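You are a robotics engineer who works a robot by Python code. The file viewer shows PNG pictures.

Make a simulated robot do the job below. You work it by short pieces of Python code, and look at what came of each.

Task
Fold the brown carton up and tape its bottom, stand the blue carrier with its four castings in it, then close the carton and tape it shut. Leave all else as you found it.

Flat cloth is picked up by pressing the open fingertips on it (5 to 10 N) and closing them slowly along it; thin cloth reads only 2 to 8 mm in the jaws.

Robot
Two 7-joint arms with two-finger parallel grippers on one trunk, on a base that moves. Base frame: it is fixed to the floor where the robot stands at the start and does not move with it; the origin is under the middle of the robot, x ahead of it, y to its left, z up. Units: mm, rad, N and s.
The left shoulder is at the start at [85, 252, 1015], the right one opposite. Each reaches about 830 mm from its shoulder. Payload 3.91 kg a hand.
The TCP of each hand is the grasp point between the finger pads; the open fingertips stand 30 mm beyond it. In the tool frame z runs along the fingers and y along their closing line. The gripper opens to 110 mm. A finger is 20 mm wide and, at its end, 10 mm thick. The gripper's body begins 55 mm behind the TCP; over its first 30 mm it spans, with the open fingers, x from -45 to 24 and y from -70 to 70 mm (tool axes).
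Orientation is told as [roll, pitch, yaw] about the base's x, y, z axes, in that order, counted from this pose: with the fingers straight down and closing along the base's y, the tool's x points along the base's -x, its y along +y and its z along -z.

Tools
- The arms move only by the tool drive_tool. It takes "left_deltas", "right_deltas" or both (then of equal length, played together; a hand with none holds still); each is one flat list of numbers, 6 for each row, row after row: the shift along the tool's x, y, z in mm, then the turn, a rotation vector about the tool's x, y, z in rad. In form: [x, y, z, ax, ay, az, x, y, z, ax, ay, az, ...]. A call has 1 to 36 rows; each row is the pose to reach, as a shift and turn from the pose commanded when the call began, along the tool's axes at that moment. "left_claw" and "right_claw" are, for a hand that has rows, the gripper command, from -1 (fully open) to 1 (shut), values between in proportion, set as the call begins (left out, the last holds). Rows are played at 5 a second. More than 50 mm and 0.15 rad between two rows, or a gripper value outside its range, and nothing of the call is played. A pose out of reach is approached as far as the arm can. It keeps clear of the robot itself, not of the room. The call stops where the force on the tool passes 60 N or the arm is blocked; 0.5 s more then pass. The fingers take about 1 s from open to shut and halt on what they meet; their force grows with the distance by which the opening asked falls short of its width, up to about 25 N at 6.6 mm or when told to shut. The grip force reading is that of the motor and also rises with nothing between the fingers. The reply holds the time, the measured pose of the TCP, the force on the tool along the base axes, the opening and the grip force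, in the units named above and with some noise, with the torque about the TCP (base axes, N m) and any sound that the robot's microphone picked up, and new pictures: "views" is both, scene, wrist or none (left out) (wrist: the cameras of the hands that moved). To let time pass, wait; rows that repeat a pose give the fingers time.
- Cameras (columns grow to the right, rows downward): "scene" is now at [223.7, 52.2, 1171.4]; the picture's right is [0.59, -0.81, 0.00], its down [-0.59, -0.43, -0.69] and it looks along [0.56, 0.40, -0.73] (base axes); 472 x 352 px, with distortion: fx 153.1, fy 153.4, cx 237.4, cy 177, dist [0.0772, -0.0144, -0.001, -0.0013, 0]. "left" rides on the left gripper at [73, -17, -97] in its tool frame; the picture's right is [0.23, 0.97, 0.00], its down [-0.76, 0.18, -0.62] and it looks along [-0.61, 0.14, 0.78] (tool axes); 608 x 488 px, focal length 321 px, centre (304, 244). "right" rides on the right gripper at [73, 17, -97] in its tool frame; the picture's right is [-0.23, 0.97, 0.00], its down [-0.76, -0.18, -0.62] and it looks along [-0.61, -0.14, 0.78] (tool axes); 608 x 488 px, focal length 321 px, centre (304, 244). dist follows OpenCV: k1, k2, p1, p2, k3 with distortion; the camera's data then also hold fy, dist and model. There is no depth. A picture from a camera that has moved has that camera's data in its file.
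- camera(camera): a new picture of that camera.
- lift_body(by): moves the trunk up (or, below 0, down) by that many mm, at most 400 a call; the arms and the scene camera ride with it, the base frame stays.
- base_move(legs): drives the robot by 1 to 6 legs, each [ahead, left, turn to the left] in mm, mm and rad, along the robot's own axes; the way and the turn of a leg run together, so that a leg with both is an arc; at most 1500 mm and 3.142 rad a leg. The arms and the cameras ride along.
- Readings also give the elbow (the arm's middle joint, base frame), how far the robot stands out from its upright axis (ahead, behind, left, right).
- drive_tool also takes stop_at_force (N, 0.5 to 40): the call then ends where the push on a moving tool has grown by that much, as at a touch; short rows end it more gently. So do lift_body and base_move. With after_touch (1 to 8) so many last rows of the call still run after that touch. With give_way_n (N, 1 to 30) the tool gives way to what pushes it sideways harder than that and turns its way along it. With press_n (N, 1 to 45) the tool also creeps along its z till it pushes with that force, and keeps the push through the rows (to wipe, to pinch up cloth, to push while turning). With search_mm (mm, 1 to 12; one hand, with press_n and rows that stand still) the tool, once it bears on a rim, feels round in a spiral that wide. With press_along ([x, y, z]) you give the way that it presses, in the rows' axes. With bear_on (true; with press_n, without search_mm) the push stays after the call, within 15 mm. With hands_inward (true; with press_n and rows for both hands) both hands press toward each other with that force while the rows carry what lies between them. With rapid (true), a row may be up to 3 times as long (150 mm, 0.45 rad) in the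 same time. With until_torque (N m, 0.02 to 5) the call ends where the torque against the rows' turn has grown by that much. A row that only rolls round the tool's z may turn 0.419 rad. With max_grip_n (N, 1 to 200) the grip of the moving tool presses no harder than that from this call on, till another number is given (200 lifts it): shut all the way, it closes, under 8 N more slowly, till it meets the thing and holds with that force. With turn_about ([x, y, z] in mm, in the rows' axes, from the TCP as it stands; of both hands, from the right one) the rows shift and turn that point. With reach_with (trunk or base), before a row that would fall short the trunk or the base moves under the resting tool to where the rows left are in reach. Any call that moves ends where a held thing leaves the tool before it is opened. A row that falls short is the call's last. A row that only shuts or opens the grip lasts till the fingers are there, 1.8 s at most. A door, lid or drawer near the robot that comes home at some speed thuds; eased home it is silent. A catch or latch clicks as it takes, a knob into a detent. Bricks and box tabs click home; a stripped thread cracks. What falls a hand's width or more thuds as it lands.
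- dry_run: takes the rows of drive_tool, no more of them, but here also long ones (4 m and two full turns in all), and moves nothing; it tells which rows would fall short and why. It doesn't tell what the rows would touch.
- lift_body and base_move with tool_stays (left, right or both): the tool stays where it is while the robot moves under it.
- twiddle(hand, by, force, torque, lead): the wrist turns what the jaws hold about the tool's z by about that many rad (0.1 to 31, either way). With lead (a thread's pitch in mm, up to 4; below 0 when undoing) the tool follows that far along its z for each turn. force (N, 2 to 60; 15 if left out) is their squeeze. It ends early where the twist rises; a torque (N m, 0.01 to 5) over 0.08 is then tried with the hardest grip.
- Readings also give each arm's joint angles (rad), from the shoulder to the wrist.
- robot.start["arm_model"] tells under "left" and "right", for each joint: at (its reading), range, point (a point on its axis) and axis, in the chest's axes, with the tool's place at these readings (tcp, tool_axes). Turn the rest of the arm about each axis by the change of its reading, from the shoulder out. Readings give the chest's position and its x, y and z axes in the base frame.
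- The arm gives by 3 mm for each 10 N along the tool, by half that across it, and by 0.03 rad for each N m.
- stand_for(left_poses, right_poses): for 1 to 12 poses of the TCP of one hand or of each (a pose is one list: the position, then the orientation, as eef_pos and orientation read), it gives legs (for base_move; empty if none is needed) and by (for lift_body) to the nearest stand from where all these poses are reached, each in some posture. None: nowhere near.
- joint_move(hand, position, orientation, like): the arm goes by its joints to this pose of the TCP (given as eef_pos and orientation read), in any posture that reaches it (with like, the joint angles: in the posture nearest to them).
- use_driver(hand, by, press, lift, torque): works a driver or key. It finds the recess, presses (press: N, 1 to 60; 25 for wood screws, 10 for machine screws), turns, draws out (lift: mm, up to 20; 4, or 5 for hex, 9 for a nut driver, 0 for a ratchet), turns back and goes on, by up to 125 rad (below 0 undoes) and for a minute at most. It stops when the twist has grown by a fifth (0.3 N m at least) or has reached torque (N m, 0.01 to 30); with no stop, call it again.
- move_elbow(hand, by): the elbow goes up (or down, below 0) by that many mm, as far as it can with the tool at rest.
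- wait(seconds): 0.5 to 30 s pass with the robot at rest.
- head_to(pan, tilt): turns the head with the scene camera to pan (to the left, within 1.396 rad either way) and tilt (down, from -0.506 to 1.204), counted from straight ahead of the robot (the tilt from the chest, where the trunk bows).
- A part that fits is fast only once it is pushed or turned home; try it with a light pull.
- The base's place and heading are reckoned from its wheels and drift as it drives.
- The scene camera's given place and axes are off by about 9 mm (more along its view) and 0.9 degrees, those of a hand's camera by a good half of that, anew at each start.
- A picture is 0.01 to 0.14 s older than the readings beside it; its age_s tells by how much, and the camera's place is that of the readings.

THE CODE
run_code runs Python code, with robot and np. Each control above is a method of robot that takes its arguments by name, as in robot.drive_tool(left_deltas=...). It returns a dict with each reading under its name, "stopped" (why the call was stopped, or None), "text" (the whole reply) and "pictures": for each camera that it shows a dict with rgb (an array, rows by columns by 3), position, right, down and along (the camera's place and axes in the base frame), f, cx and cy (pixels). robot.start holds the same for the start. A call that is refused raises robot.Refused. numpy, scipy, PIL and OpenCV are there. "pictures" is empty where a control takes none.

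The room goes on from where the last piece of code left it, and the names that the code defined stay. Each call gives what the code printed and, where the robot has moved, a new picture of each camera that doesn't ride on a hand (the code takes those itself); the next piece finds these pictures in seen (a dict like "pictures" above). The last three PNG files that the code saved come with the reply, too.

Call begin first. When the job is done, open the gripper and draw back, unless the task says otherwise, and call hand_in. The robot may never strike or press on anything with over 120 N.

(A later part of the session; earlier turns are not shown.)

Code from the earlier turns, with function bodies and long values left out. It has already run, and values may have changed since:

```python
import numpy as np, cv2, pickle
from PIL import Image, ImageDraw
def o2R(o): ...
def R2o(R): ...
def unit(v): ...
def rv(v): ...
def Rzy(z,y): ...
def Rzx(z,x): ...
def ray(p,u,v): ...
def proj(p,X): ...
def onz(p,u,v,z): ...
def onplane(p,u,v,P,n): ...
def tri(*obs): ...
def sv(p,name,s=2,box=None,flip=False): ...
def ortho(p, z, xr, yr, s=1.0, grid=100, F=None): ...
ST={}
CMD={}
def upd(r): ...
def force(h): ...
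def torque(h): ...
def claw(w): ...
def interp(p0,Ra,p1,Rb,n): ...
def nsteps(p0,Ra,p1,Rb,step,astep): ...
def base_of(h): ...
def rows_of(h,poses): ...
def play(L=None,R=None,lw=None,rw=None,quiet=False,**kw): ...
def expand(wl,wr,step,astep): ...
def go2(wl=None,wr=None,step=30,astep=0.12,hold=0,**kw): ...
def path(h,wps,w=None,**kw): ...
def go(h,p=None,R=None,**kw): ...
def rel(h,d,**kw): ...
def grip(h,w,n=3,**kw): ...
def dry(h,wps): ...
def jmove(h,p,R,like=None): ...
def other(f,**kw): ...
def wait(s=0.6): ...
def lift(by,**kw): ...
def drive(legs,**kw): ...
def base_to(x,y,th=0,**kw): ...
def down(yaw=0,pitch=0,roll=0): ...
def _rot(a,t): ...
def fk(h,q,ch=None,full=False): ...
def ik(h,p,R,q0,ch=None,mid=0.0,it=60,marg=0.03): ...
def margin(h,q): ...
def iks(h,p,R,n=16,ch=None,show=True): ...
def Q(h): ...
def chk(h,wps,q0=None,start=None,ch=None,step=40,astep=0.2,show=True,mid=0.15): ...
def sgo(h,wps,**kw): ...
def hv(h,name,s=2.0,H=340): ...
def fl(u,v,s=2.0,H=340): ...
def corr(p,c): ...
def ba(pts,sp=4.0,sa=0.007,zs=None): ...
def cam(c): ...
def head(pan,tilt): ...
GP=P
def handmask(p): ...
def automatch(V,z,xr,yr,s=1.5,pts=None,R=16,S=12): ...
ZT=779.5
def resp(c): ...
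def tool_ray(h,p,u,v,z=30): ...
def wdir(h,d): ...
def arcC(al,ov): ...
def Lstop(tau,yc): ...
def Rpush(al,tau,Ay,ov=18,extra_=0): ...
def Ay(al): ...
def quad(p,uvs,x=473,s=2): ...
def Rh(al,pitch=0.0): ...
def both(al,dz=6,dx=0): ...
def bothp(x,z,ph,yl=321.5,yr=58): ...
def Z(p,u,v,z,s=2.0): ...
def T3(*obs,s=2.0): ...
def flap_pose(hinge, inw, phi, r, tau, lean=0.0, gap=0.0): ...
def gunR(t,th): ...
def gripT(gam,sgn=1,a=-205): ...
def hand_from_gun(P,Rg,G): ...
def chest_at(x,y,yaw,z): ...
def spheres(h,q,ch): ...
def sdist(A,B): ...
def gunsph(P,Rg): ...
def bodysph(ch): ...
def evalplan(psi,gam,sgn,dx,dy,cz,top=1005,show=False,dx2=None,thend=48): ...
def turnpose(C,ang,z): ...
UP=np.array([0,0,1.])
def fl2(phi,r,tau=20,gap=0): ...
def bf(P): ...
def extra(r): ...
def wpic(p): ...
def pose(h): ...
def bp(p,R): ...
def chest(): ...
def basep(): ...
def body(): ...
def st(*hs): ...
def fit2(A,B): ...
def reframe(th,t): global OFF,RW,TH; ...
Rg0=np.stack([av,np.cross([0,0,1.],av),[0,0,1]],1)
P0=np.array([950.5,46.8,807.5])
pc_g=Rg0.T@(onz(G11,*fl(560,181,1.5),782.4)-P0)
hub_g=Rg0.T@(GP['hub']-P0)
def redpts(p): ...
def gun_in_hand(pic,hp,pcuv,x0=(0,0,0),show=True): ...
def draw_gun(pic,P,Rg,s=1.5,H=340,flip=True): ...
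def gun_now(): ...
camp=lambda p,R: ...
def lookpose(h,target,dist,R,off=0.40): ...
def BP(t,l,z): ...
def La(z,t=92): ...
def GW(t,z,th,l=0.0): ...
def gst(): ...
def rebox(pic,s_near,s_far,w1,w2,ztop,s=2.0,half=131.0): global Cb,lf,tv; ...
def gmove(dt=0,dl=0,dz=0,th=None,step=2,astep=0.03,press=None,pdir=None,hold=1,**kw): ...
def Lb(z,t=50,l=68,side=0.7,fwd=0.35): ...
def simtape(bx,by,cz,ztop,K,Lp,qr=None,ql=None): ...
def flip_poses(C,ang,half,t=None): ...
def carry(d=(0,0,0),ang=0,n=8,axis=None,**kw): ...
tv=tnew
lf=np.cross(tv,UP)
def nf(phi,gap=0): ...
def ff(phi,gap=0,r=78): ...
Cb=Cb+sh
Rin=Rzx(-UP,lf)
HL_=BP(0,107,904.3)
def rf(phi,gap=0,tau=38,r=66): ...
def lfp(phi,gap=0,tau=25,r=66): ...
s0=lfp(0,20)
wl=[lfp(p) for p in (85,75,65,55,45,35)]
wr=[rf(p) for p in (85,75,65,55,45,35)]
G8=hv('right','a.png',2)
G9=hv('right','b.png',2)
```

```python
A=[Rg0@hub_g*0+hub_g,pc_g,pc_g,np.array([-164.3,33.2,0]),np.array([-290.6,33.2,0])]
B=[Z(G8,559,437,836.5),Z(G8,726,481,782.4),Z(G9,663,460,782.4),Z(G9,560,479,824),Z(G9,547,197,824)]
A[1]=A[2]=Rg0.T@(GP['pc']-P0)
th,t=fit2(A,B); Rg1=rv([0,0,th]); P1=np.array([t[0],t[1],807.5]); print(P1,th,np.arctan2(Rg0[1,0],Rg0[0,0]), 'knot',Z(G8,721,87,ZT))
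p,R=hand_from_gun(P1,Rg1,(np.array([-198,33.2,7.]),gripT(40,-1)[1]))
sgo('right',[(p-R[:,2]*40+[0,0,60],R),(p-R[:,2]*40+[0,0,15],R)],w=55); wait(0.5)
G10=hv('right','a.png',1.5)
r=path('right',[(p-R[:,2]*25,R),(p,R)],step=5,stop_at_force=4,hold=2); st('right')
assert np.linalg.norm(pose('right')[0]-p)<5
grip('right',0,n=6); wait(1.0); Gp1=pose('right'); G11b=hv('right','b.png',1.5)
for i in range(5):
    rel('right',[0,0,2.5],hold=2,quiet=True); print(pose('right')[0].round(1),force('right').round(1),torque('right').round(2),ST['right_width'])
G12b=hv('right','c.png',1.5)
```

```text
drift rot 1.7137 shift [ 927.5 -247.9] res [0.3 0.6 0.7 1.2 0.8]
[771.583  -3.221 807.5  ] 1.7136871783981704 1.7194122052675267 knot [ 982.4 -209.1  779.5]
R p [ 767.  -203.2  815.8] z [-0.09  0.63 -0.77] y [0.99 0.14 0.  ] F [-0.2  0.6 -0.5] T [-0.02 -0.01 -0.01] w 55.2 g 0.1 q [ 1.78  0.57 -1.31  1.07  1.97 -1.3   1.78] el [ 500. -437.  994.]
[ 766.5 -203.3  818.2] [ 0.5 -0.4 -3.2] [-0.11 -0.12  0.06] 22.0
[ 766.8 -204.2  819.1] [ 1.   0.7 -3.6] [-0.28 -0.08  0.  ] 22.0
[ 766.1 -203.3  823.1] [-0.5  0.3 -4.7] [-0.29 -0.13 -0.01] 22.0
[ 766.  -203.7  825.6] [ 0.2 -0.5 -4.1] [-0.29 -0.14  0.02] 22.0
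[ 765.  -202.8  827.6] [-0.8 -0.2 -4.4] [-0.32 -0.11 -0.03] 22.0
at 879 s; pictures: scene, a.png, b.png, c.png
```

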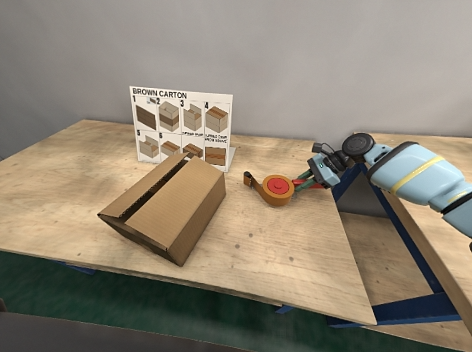

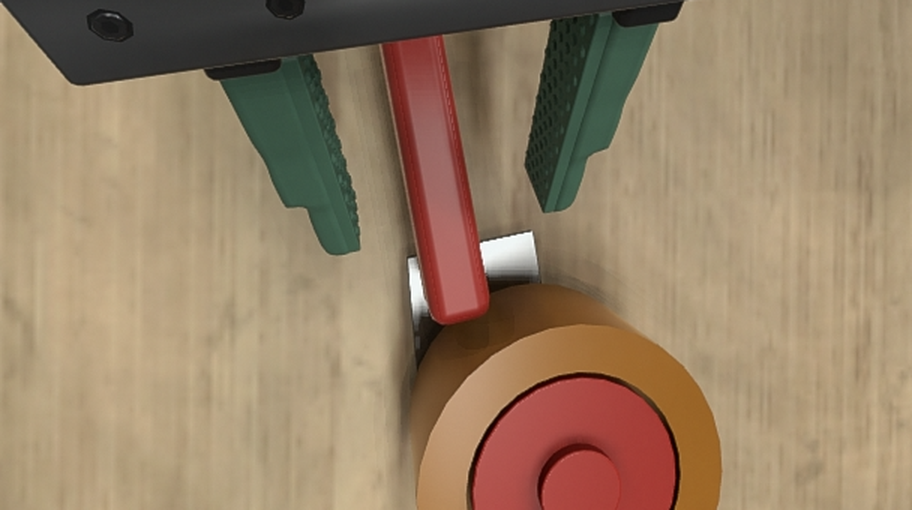

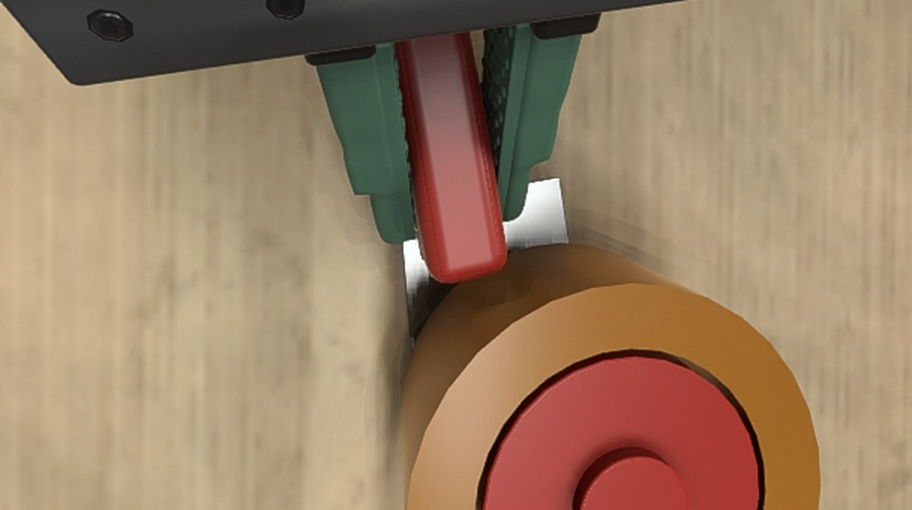

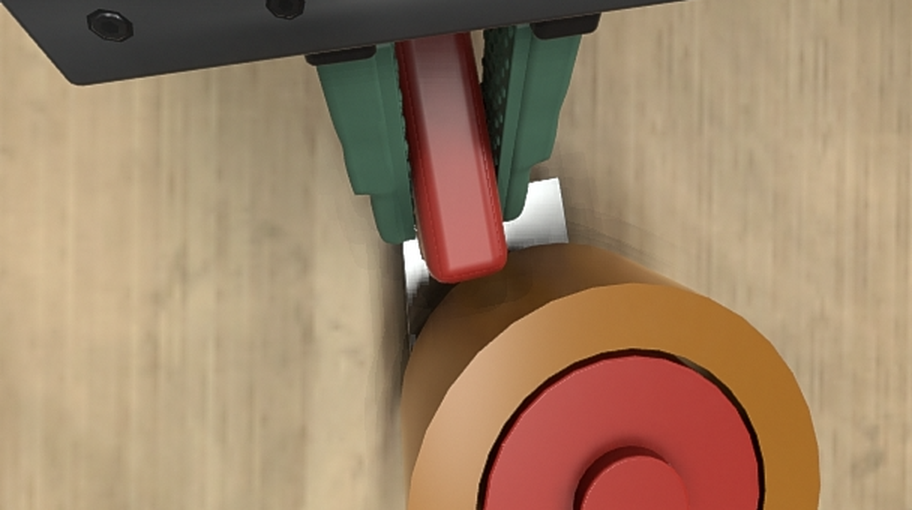

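```python
G0b=(Rg1.T@(Gp1[0]-P1),Rg1.T@Gp1[1]); print(G0b)
G=(np.array([G0b[0][0]+1,33.6,G0b[0][2]-3]),G0b[1])
rel('right',[0,0,25],step=4); sgo('right',[([740,-220,950],None),([690,-230,1080],None)],step=15)
Rup=gunR(tv,90)@G[1]; Rn=pose('right')[1]
sgo('right',[([690,-230,1100],Rn@rv([0,0,-1.4])),([680,-230,1130],Rup)],step=20,astep=0.1)
lift(90); body(); st()
ZTOP=904.0
def La(z,t=92):
    R=Rzy(-UP*np.cos(0.5)-tv*np.sin(0.5),lf); return BP(t,0,z+10*np.sin(0.5))-R[:,2]*30,R
for cz in (1180,):
  for bx in (150,):
    print(bx,cz); simtape(bx,190,cz,ZTOP,[(-120,90,90),(-162,35,90),(-162,-52,91),(-143,12,91),(20,12,80)],La(ZTOP),ql=np.array([1.76,0.47,-1.68,2.25,0.97,-1.47,1.55]))
  for bx in (-20,-45):
    print(bx,cz); simtape(bx,190,cz,ZTOP,[(20,12,80),(124,12,45),(143,0,38),(143,-55,38)],Lb(ZTOP,t=55,l=76,side=0.85),ql=np.array([1.52,0.56,-1.32,1.18,1.94,-1.12,-1.5]))
```

```text
(array([-197.184,   32.863,    8.4  ]), array([[ 0.768,  0.001,  0.64 ],
       [ 0.003, -1.   , -0.001],
       [ 0.64 ,  0.002, -0.768]]))
base [140.207 -30.675   0.002] chest [ 175.  -32. 1186.] travel [-438.0, 77.0] t 892.6
L p [ 524.3  353.6 1275.3] z [ 0.4  -0.28 -0.88] y [0.57 0.82 0.  ] F [-0.3  0.7  0.5] T [ 0.03 -0.03  0.01] w 60.1 g 0.1 q [ 1.83  1.22 -0.44  1.94  1.86 -2.01  0.2 ] el [ 318.  530. 1188.]
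R p [ 679.5 -230.8 1216.2] z [ 0.21  0.74 -0.64] y [-0.96  0.28  0.  ] F [-0.7 -0.6 -4.2] T [-0.03  0.14  0.  ] w 22.0 g 24.7 q [ 1.62  0.68 -0.49  1.64  1.72 -1.64 -0.39] el [ 456. -482. 1114.]
150 1180
   -120 90 90 0 0 [ 1.84  0.32 -0.85  1.26  1.59 -1.37 -0.43] [ 1.87  0.44 -1.74  2.35  0.85 -1.53  1.68] 188 263
   -162 35 90 0 0 [ 1.81  0.3  -0.92  1.09  1.63 -1.29 -0.62] [ 1.89  0.44 -1.77  2.35  0.86 -1.51  1.7 ] 237 301
   -162 -52 91 0 0 [ 1.67  0.32 -0.96  1.1   1.62 -1.18 -0.7 ] [ 1.91  0.44 -1.78  2.35  0.86 -1.5   1.7 ] 233 322
   -143 12 91 0 0 [ 1.77  0.35 -0.97  1.19  1.65 -1.23 -0.57] [ 1.91  0.44 -1.79  2.35  0.87 -1.5   1.71] 224 298
   20 12 80 0 0 [ 1.75  0.54 -1.12  2.1   1.26 -1.12  0.16] [ 1.92  0.43 -1.79  2.35  0.87 -1.49  1.71] 57 139
-20 1180
   20 12 80 0 0 [ 1.69  0.27 -0.9   1.39  1.34 -1.2  -0.45] [ 1.6   0.58 -1.22  1.26  1.82 -1.13 -1.47] 52 251
   124 12 45 0 0 [ 1.62  0.3  -1.31  2.29  0.43 -1.38  0.17] [ 1.57  0.57 -1.17  1.26  1.79 -1.15 -1.47] 48 63
   143 0 38 0 0 [ 1.6   0.24 -1.47  2.36  0.19 -1.48  0.22] [ 1.55  0.56 -1.14  1.26  1.76 -1.17 -1.46] 56 29
   143 -55 38 0 0 [ 1.45  0.27 -1.55  2.31  0.02 -1.4   0.19] [ 1.54  0.55 -1.11  1.26  1.74 -1.18 -1.46] 54 43
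-45 1180
   20 12 80 0 0 [ 1.72  0.22 -0.9   1.24  1.36 -1.19 -0.54] [ 1.62  0.5  -1.21  1.1   1.84 -1.17 -1.56] 52 265
   124 12 45 0 0 [ 1.61  0.31 -1.27  2.22  0.46 -1.32  0.1 ] [ 1.6   0.49 -1.15  1.1   1.8  -1.19 -1.55] 48 80
   143 0 38 0 0 [ 1.57  0.27 -1.42  2.3   0.22 -1.41  0.16] [ 1.58  0.48 -1.12  1.1   1.77 -1.21 -1.54] 56 50
   143 -55 38 0 0 [ 1.44  0.3  -1.49  2.25  0.05 -1.32  0.14] [ 1.57  0.48 -1.09  1.1   1.75 -1.22 -1.54] 54 59
at 893 s; pictures: scene
```

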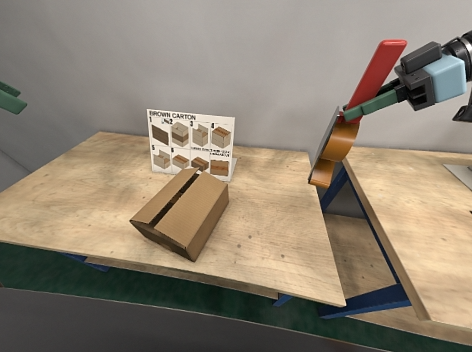

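```python
base_to(135,190,0); body()
sgo('right',[GW(-40,1030,90,l=-110)],step=20)
P,Rg=gun_now()
lp=lookpose('left',P+[0,0,20],250,Rzx(unit([0.3,-0.8,-0.55]),[0,0,-1]))
sgo('left',[([580,400,1200],None),lp],w=110); wait(0.5); N1=cam('left'); P,Rg=gun_now()
lp=lookpose('left',P+[0,0,20],250,Rzx(unit([0.7,-0.45,-0.55]),[0,0,-1]))
sgo('left',[lp]); wait(0.5); N2=cam('left'); P2,Rg2=gun_now(); st()
Image.fromarray(draw_gun(N1,P,Rg,2)).save('a.png'); Image.fromarray(draw_gun(N2,P2,Rg2,2)).save('b.png')
sgo('left',[([520,260,1130],down(yaw=-0.26,pitch=-0.4)),(BP(70,0,1052),down(yaw=-0.26,pitch=0.05))]); wait(0.5)
K1=hv('left','c.png',2)
```

```text
base [137.283 188.84    0.003] chest [ 170.  189. 1187.] travel [-438.0, 76.0] t 895.3
L p [ 522.8  148.5 1102.8] z [ 0.7  -0.45 -0.55] y [0.55 0.84 0.  ] F [ 0.6 -0.2  0.3] T [ 0.01 -0.01 -0.02] w 109.9 g 0.1 q [ 1.56  0.21 -1.15  2.39  0.5  -1.8   1.11] el [ 497.  485. 1059.]
R p [ 663.3   75.5 1226. ] z [ 0.21  0.74 -0.64] y [-0.96  0.28  0.  ] F [-0.2  0.4 -4.8] T [-0.07  0.11 -0.02] w 22.0 g 25.5 q [ 1.68  0.54 -0.58  1.71  1.62 -1.58 -0.21] el [ 480. -219. 1121.]
at 906 s; pictures: scene, a.png, b.png, c.png
```

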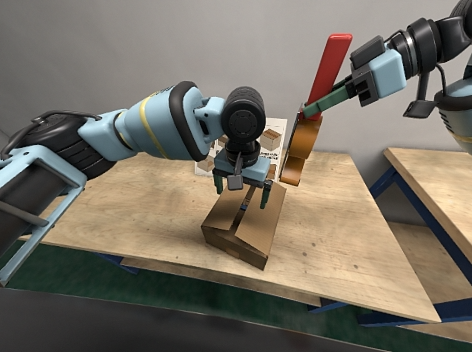

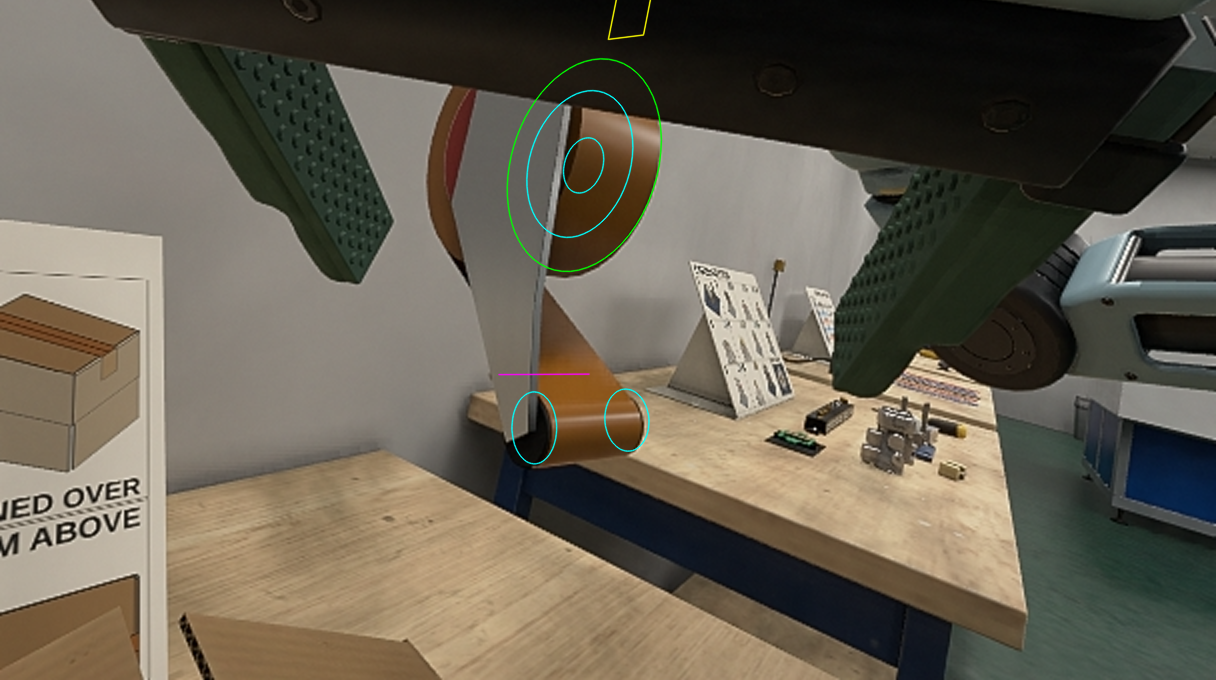

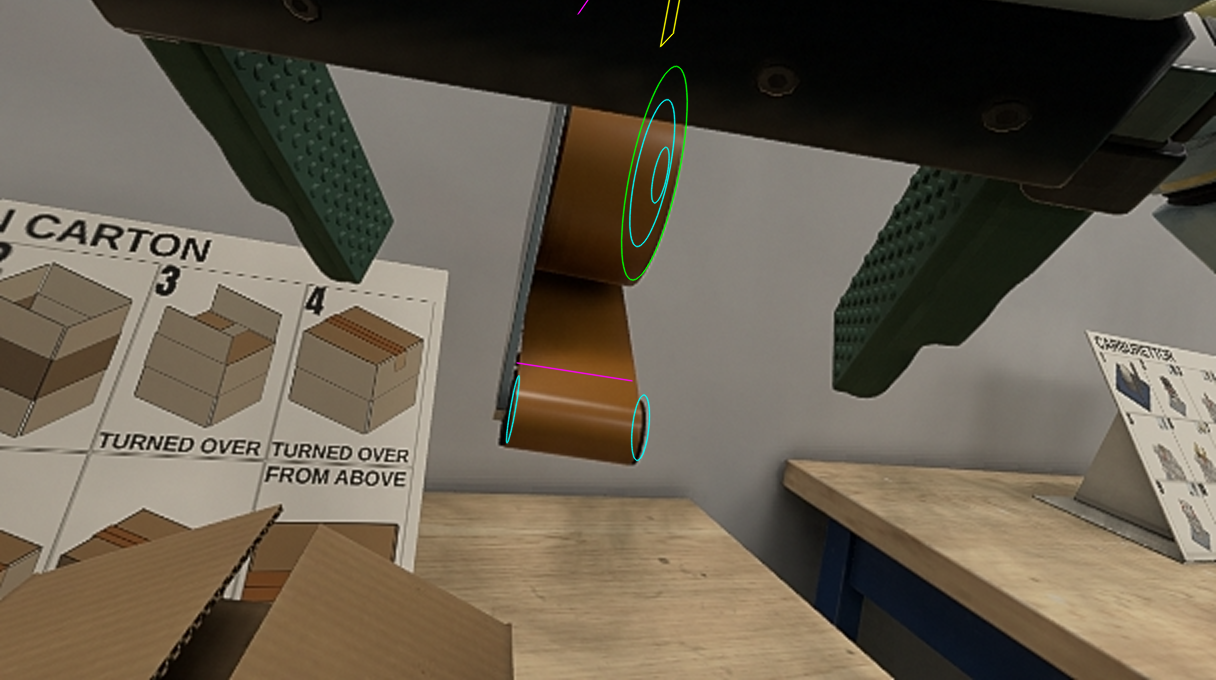

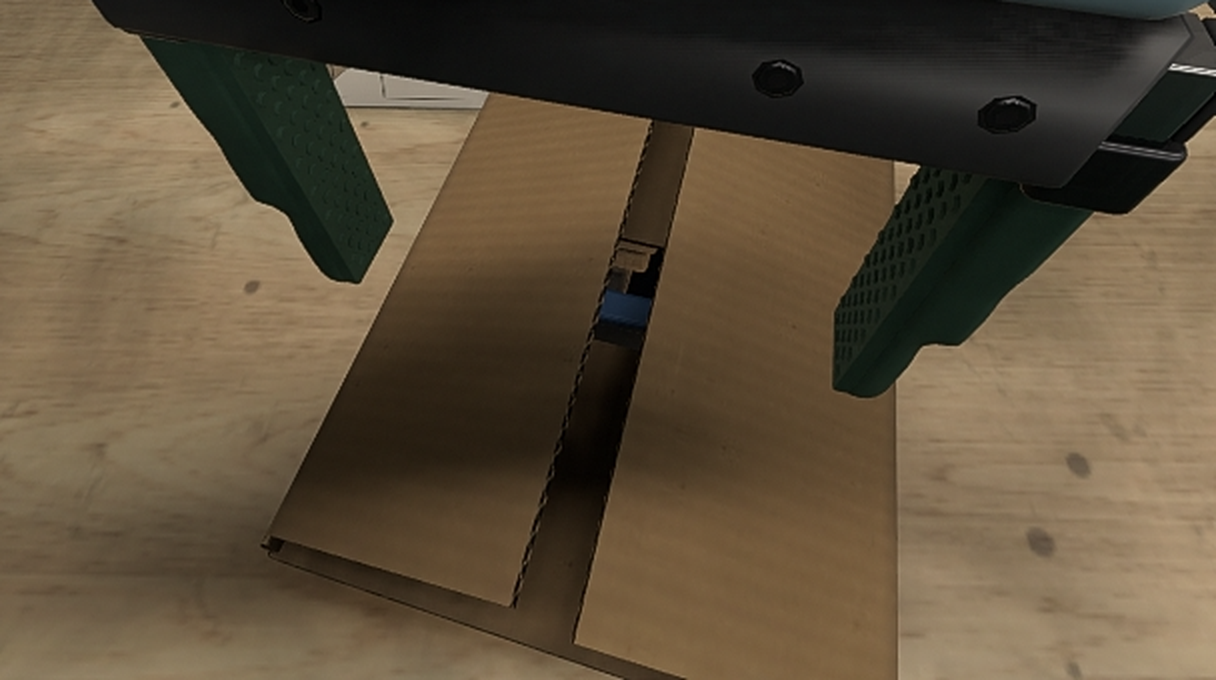

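```python
st()
print('tv',tv,'lf',lf,'Cb',Cb,'ZTOP',ZTOP)
```

```text
L p [ 557.   224.3 1049.4] z [-0.04  0.01 -1.  ] y [0.25 0.97 0.  ] F [0.1 0.9 0.5] T [-0.01 -0.03  0.04] w 109.9 g 0.1 q [ 1.96  0.32 -1.38  1.82  1.65 -1.77  1.25] el [ 514.  523. 1182.]
R p [ 663.3   75.5 1226. ] z [ 0.21  0.74 -0.64] y [-0.96  0.28  0.  ] F [-0.5 -0.1 -3.2] T [0.02 0.11 0.  ] w 22.0 g 24.8 q [ 1.68  0.54 -0.58  1.71  1.62 -1.57 -0.22] el [ 480. -219. 1121.]
tv [-0.961  0.277  0.   ] lf [ 0.277  0.961 -0.   ] Cb [625.029 206.719 905.   ] ZTOP 904.0
at 906 s; pictures: none, as the robot has not moved
```

```python
sgo('left',[La(ZTOP+67)],w=76)
go('left',*La(ZTOP+12),step=6,stop_at_force=22)
r=path('left',[(None,None)]*12,press_n=18,press_along=wdir('left',[0,0,-1]),bear_on=True)
print(bf(pose('left')[0]),force('left'))
K2=hv('left','k2',2)
```

```text
off left 11.5 0.008
[107.9   1.3 935.8] [ 0.149 -0.747 16.6  ]
Traceback (most recent call last):
  File "code148", line 5, in <module>
    K2=hv('left','k2',2)
ValueError: unknown file extension:
at 912 s; pictures: scene
```

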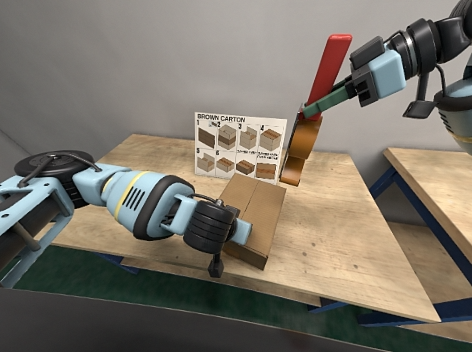

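```python
K2=hv('left','k2.png',2)
print(bf(pose('left')[0]),force('left'))
```

```text
[107.9   1.3 935.8] [ 0.149 -0.747 16.6  ]
at 912 s; pictures: k2.png
```

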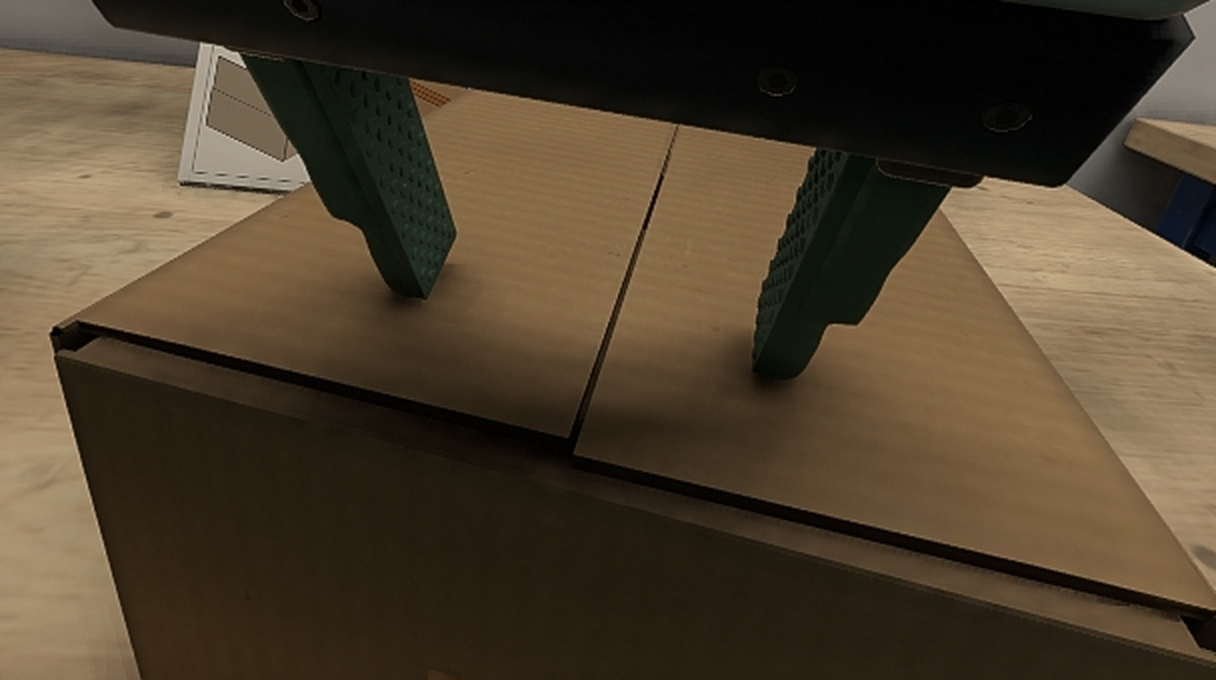

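```python
old=(Cb.copy(),tv.copy(),lf.copy())
for px,z in [((572,448),ZTOP),((677,126),ZTOP),((57,355),ZTOP-5.3),((1216,668),ZTOP-5.3),((78,321),ZTOP),((1216,612),ZTOP),((568,438),ZTOP),((575,456),ZTOP),((310,184),ZTOP),((942,210),ZTOP)]:
    print(px,bf(onz(K2,*fl(*px,2.0),z)))
rebox(K2,(573,448),(677,126),(57,355),(1216,668),ZTOP)
print(Cb,tv)
gst()
print(chk('right',[GW(-120,ZTOP+90,90),GW(-162,ZTOP+35,90),GW(-162,852,91),GW(-140,852,91)]))
```

```text
(572, 448) [135.  -5. 904.]
(677, 126) [-77.   -4.4 904. ]
(57, 355) [137.2 102.2 898.7]
(1216, 668) [ 142.9 -108.5  898.7]
(78, 321) [132.3 101.3 904. ]
(1216, 612) [ 137.5 -109.5  904. ]
(568, 438) [132.9  -3.7 904. ]
(575, 456) [136.7  -6.  904. ]
(310, 184) [ 53.  101.8 904. ]
(942, 210) [ -23.2 -112.   904. ]
shift [  9.1  -4.7 904. ] rot 0.0036
[615.017 204.667 904.   ] [-0.962  0.274  0.   ]
roller [ -45.9 -106.7 1030.3] th 90.2 ntilt [ 0.3 -0.2] F(t,l,z) [-0.2 -0.1  0. ] T [ 0.02  0.01 -0.02] w 22.0 | L F [-0.3 -0.7 16.6] [ 98.8   6.4 935.8]
  chk r [ 761.  157. 1190.] err 0.0 m 0.5 [ 1.83  0.33 -0.86  1.25  1.59 -1.36 -0.45] el [ 512. -146. 1154.]
  chk r [ 802.  146. 1135.] err 0.0 m 0.68 [ 1.79  0.3  -0.9   1.07  1.62 -1.3  -0.64] el [ 513. -135. 1140.]
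  chk r [ 805.  145. 1048.] err 0.0 m 0.71 [ 1.65  0.31 -0.94  1.07  1.62 -1.19 -0.73] el [ 504. -140. 1096.]
  chk r [ 784.  151. 1048.] err 0.0 m 0.76 [ 1.63  0.36 -0.96  1.21  1.6  -1.17 -0.64] el [ 498. -154. 1088.]
6.846781964318165e-05
at 912 s; pictures: none, as the robot has not moved
```

```python
sgo('right',[GW(-100,ZTOP+110,90,l=-40),GW(-130,ZTOP+80,90),GW(-168,ZTOP+35,90)])
gst()
N3=hv('right','n3.png',2)
K3=hv('left','k3.png',2)
```

```text
roller [-169.1   -0.   938.5] th 89.8 ntilt [-0.1  0.2] F(t,l,z) [-0.  -0.2 -0.2] T [ 0.05 -0.03  0.01] w 22.0 | L F [-0.3 -0.1 17.2] [ 98.8   6.4 935.8]
at 914 s; pictures: scene, n3.png, k3.png
```

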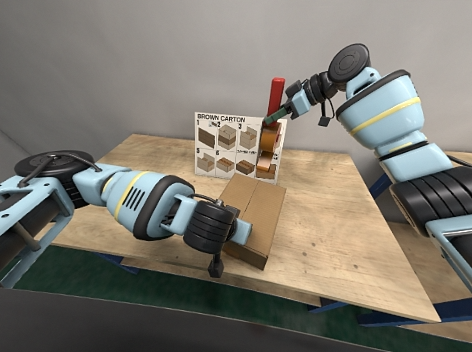

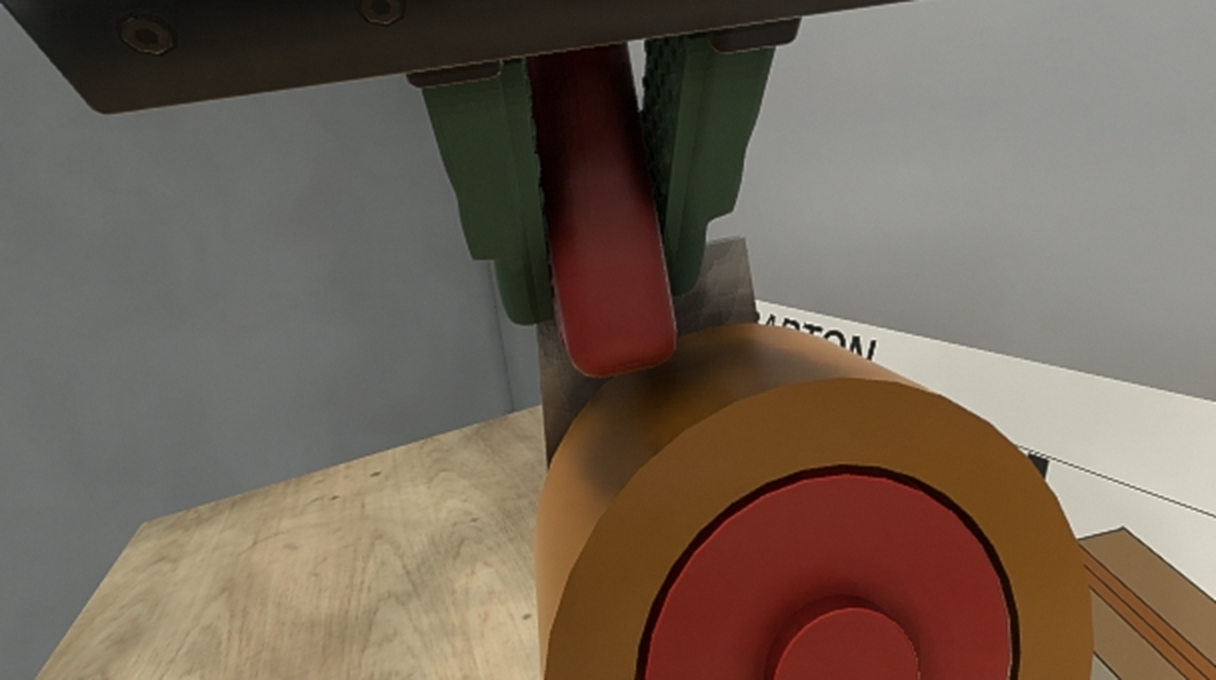

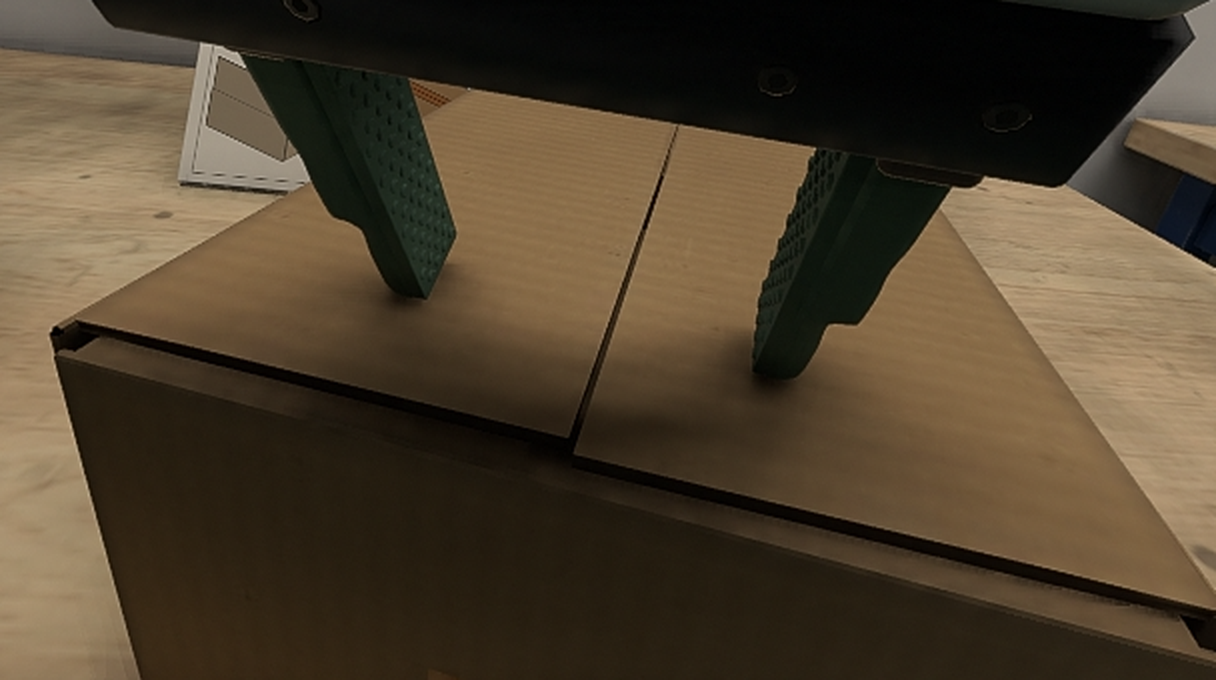

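```python
r=go('right',*GW(-166,852,91),step=5,stop_at_force=3)
print(r['stopped']); gst()
if not r['stopped']:
    r=go('right',*GW(-134,852,91),step=1.5,stop_at_force=2.5)
    print(r['stopped'],extra(r)); gst()
```

```text
None
roller [-168.4    1.4  851.6] th 90.7 ntilt [-0.2  0.2] F(t,l,z) [-0.3 -0.4 -0.8] T [-0.    0.01 -0.05] w 22.0 | L F [ 1.1 -1.1 19.5] [ 98.8   6.4 935.8]
  off right 9.0 0.021
  >> stopped in row 20 (right hand): the force on the tool changed by as much as was asked; the commanded pose now lies on the row's line, as far along as the tool got 
stopped in row 20 (right hand): the force on the tool changed by as much as was asked; the commanded pose now lies on the row's line, as far along as the tool got 
roller [-147.     0.8  851. ] th 89.8 ntilt [0.1 0. ] F(t,l,z) [-1.8 -0.1 -0.2] T [ 0.02 -0.37 -0.05] w 22.0 | L F [-0.1  0.1 18.3] [ 98.8   6.4 935.8]
at 923 s; pictures: scene
```

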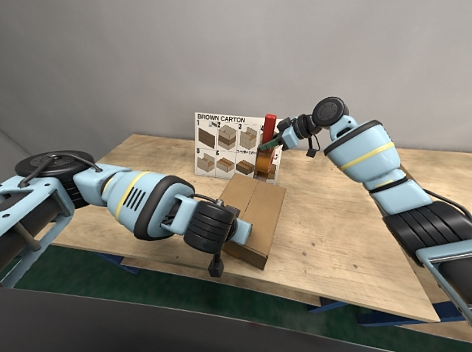

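```python
r=gmove(press=4.5,pdir=tv,hold=8)
r=gmove(dz=20,press=4.5,pdir=tv,step=1.5,hold=1)
```

```text
>> None heard: rip
roller [-146.3    0.2  851.5] th 89.5 ntilt [0.2 0.2] F(t,l,z) [-4.2  0.3 -0.3] T [ 0.  -0.8 -0.1] w 22.0 | L F [ 0.9 -0.2 18.9] [ 98.8   6.4 935.8]
  >> None heard: rip
roller [-145.4    1.1  873.2] th 89.4 ntilt [-0.1  0.2] F(t,l,z) [-4.   0.6 -0.7] T [ 0.06 -0.83 -0.09] w 22.0 | L F [ 1.   0.  18.6] [ 98.8   6.4 935.8]
at 928 s; pictures: scene
```

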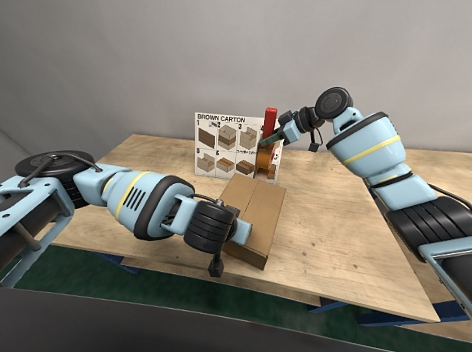

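```python
P,_=gun_now()
r=gmove(dz=ZTOP-5-P[2]-1,press=4.5,pdir=tv,step=1.5,hold=1)
ch=2*16*np.sin(np.radians(15))
for a in (15,45,75):
    am=np.radians(a)
    r=gmove(dt=ch*np.sin(am),dz=ch*np.cos(am),press=4,pdir=tv*np.cos(am)-UP*np.sin(am),step=1.2,hold=2)
    if r['stopped']: break
```

```text
>> None heard: rip
roller [-145.5    1.   897.9] th 89.4 ntilt [-0.   0.3] F(t,l,z) [-5.1 -0.5 -0.1] T [ 0.06 -0.9  -0.07] w 22.0 | L F [ 1.  -0.9 19.1] [ 98.8   6.4 935.8]
roller [-143.9   -0.   906.5] th 89.5 ntilt [-0.   0.1] F(t,l,z) [-5.3 -0.9  1.3] T [ 0.01 -0.83 -0.06] w 22.0 | L F [ 0.7 -0.4 18.5] [ 98.9   6.4 935.8]
  >> None heard: rip
roller [-139.     1.9  912.8] th 89.7 ntilt [-0. -0.] F(t,l,z) [-3.9 -0.   0.7] T [-0.04 -0.68 -0.05] w 22.0 | L F [ 1.8 -0.6 18.7] [ 98.9   6.4 935.8]
roller [-123.7    0.7  917.9] th 91.4 ntilt [-0.4 -0.1] F(t,l,z) [-1.   0.9  4.9] T [-0.12  0.16 -0.01] w 22.0 | L F [ 0.3 -0.4 18.6] [ 98.9   6.4 935.7]
at 938 s; pictures: scene
```

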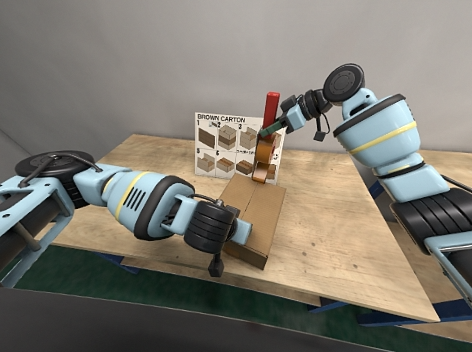

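```python
r=gmove(press=8,pdir=-UP,hold=3)
r=gmove(dt=50,press=8,pdir=-UP,th=87,step=2,hold=1)
S=cam('scene'); K4=hv('left','k4.png',2)
```

```text
roller [-123.7    0.6  917.8] th 91.3 ntilt [-0.2 -0.1] F(t,l,z) [-0.9  0.9  9.7] T [-0.06  0.19  0.  ] w 22.0 | L F [-0.8  0.4 16.9] [ 98.9   6.4 935.7]
  >> None heard: rip, rip
roller [-75.6   0.7 917.1] th 86.6 ntilt [ 0.3 -0. ] F(t,l,z) [-0.9  0.9  8.4] T [-0.03 -0.03 -0.01] w 22.0 | L F [-0.5 -0.8 18. ] [ 98.9   6.5 935.7]
at 945 s; pictures: scene, k4.png
```

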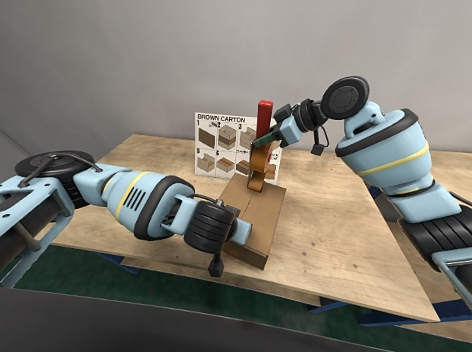

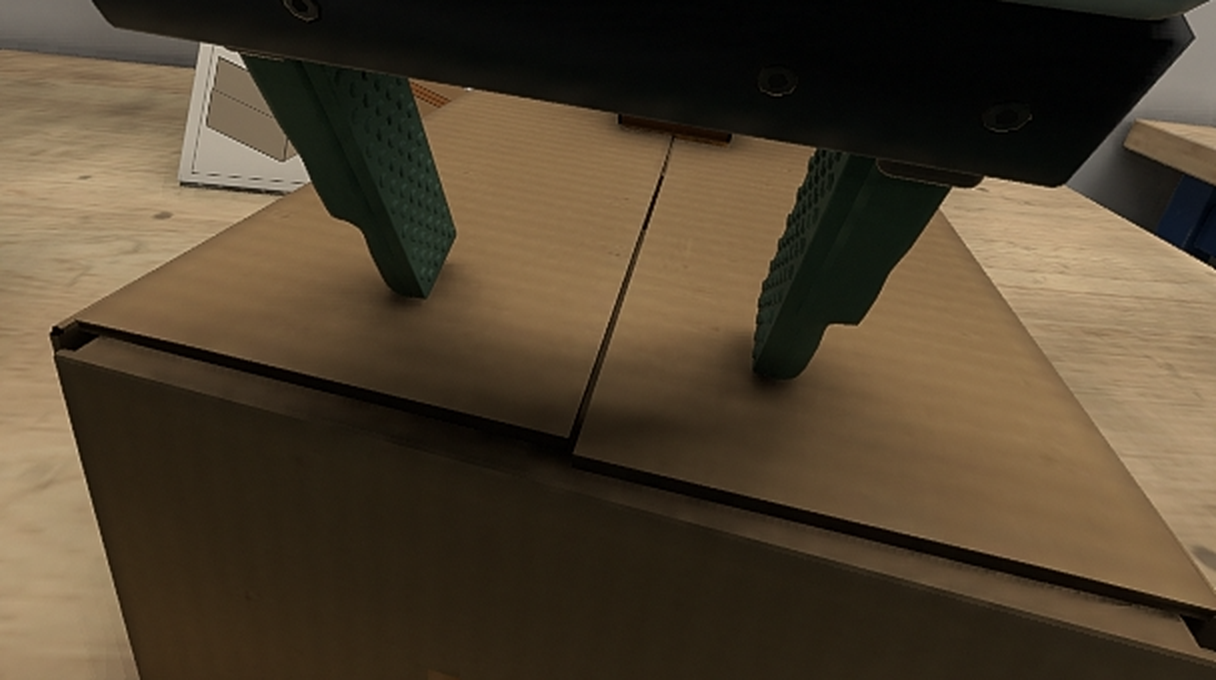

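```python
r=gmove(dt=48,press=8,pdir=-UP,th=83,step=2,hold=1)
if not r['stopped']:
    r=gmove(dt=45,press=8,pdir=-UP,th=80,step=2,hold=1)
K5=hv('left','k5.png',2)
st()
```

```text
>> None heard: rip, rip
roller [-27.    0.4 918. ] th 83.1 ntilt [-0.  -0.1] F(t,l,z) [-1.5 -0.1  9. ] T [-0.01 -0.17  0.01] w 22.0 | L F [-0.  -0.6 17.5] [ 98.9   6.5 935.7]
  >> None heard: rip, rip
roller [ 14.8   0.5 918.4] th 79.6 ntilt [-0.2  0.1] F(t,l,z) [-1.3 -0.6  7.8] T [-0.05 -0.22 -0.01] w 22.0 | L F [-0.3  0.4 18.6] [ 99.    6.5 935.7]
L p [521.6 238.  935.7] z [ 0.47 -0.14 -0.87] y [0.28 0.96 0.  ] F [ 0.4  0.3 18.6] T [ 0.05 -0.13 -0.03] w 75.4 g 0.1 q [ 1.76  0.47 -1.68  2.31  0.8  -1.55  1.58] el [ 489.  568. 1119.]
R p [ 597.2  205.2 1117.4] z [ 0.32  0.71 -0.63] y [-0.95  0.26 -0.18] F [ 1.1 -1.   3.9] T [ 0.   -0.09 -0.01] w 22.0 g 25.3 q [ 1.46  0.38 -0.8   2.08  1.13 -1.41 -0.  ] el [ 475. -162. 1046.]
at 955 s; pictures: scene, k5.png
```

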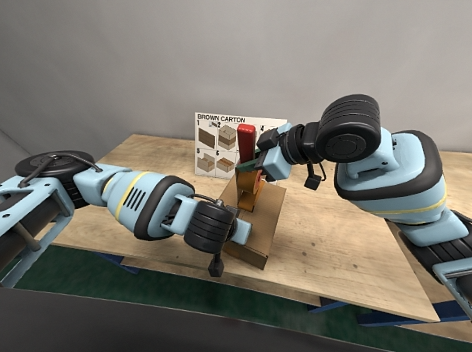

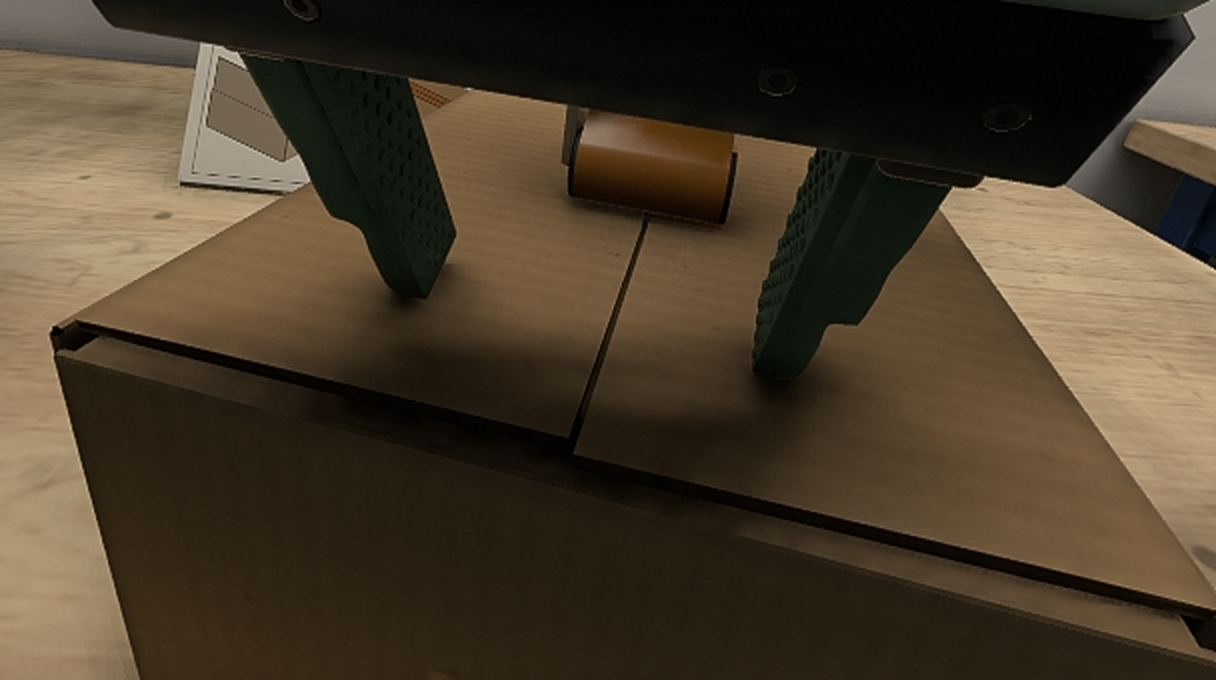

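```python
r=drive([[-175,0,0]],tool_stays='both')
print(r['stopped'],basep()); gst(); st()
K6=hv('left','k6.png',2)
```

```text
None [-36.605 188.57    0.006]
roller [ 14.5   2.  917.9] th 80.0 ntilt [-0.3  0.1] F(t,l,z) [-1.  -1.1  6.8] T [ 0.01 -0.06  0.01] w 22.0 | L F [ 2.7  1.2 13.9] [ 94.9   6.4 935.8]
L p [525.5 236.9 935.8] z [ 0.47 -0.14 -0.87] y [ 0.28  0.96 -0.  ] F [-2.3  1.9 13.9] T [ 0.07 -0.04 -0.01] w 75.4 g 0.2 q [ 1.8   0.42 -1.61  1.71  0.96 -1.24  1.11] el [ 328.  547. 1128.]
R p [ 599.3  206.  1116.9] z [ 0.31  0.71 -0.63] y [-0.95  0.26 -0.18] F [ 0.6 -1.4  2.9] T [-0.01  0.07  0.01] w 22.0 g 25.2 q [ 1.62  0.2  -0.78  1.32  1.26 -1.28 -0.53] el [ 336. -109. 1088.]
at 959 s; pictures: scene, k6.png
```

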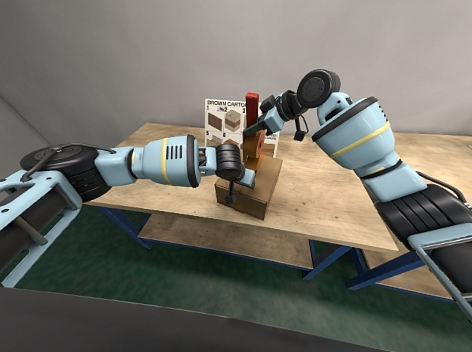

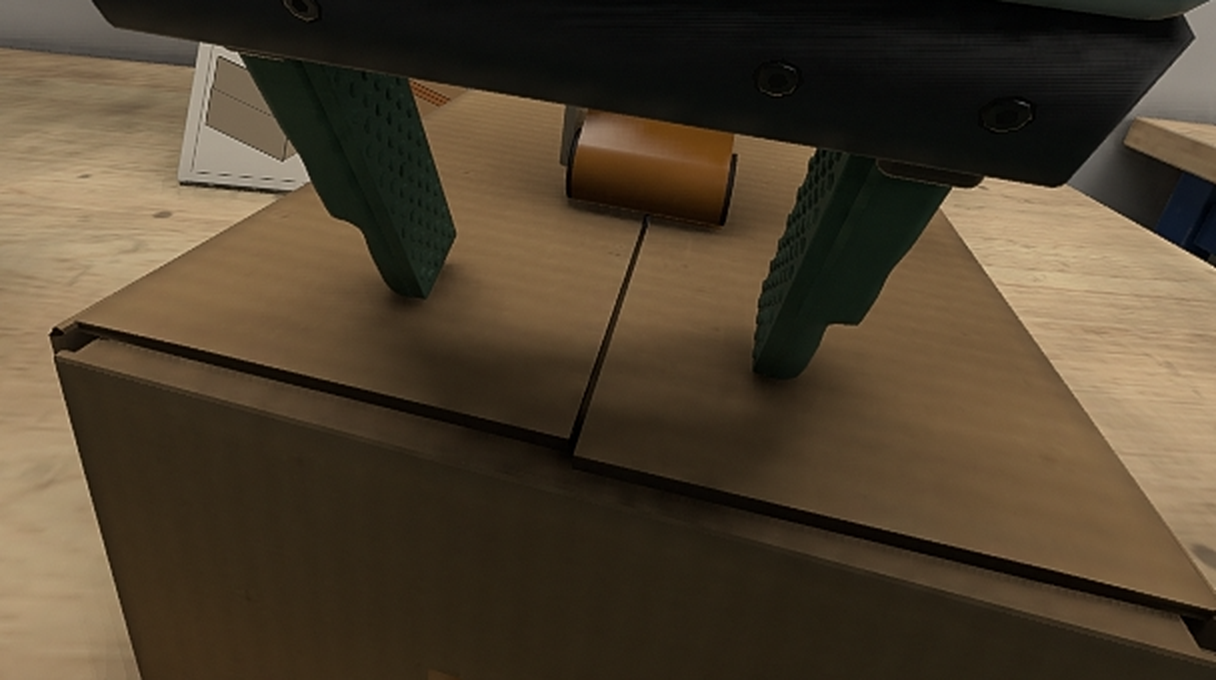

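```python
rebox(K6,(573,449),(677,126),(57,356),(1216,669),ZTOP)
CMD['left']=None
p,R=pose('left')
go('left',p+UP*8,R,step=1.0)
gst()
go('left',p+UP*30+tv*10,R,step=4)
gst()
K7=hv('left','k7.png',2)
```

```text
shift [ -3.    1.9 904. ] rot 0.0
  off left 8.5 0.012
roller [ 17.    0.1 918.4] th 80.3 ntilt [-0.1  0.3] F(t,l,z) [0.  0.  1.4] T [-0.02  0.06  0.  ] w 22.0 | L F [ 0.7 -1.   2. ] [ 96.2   6.7 935.8]
roller [ 16.8   0.3 918.4] th 80.3 ntilt [-0.2  0.2] F(t,l,z) [ 1.1 -0.6  3.2] T [-0.    0.01  0.03] w 22.0 | L F [1.  0.6 0. ] [109.6   3.2 965.8]
at 963 s; pictures: scene, k7.png
```

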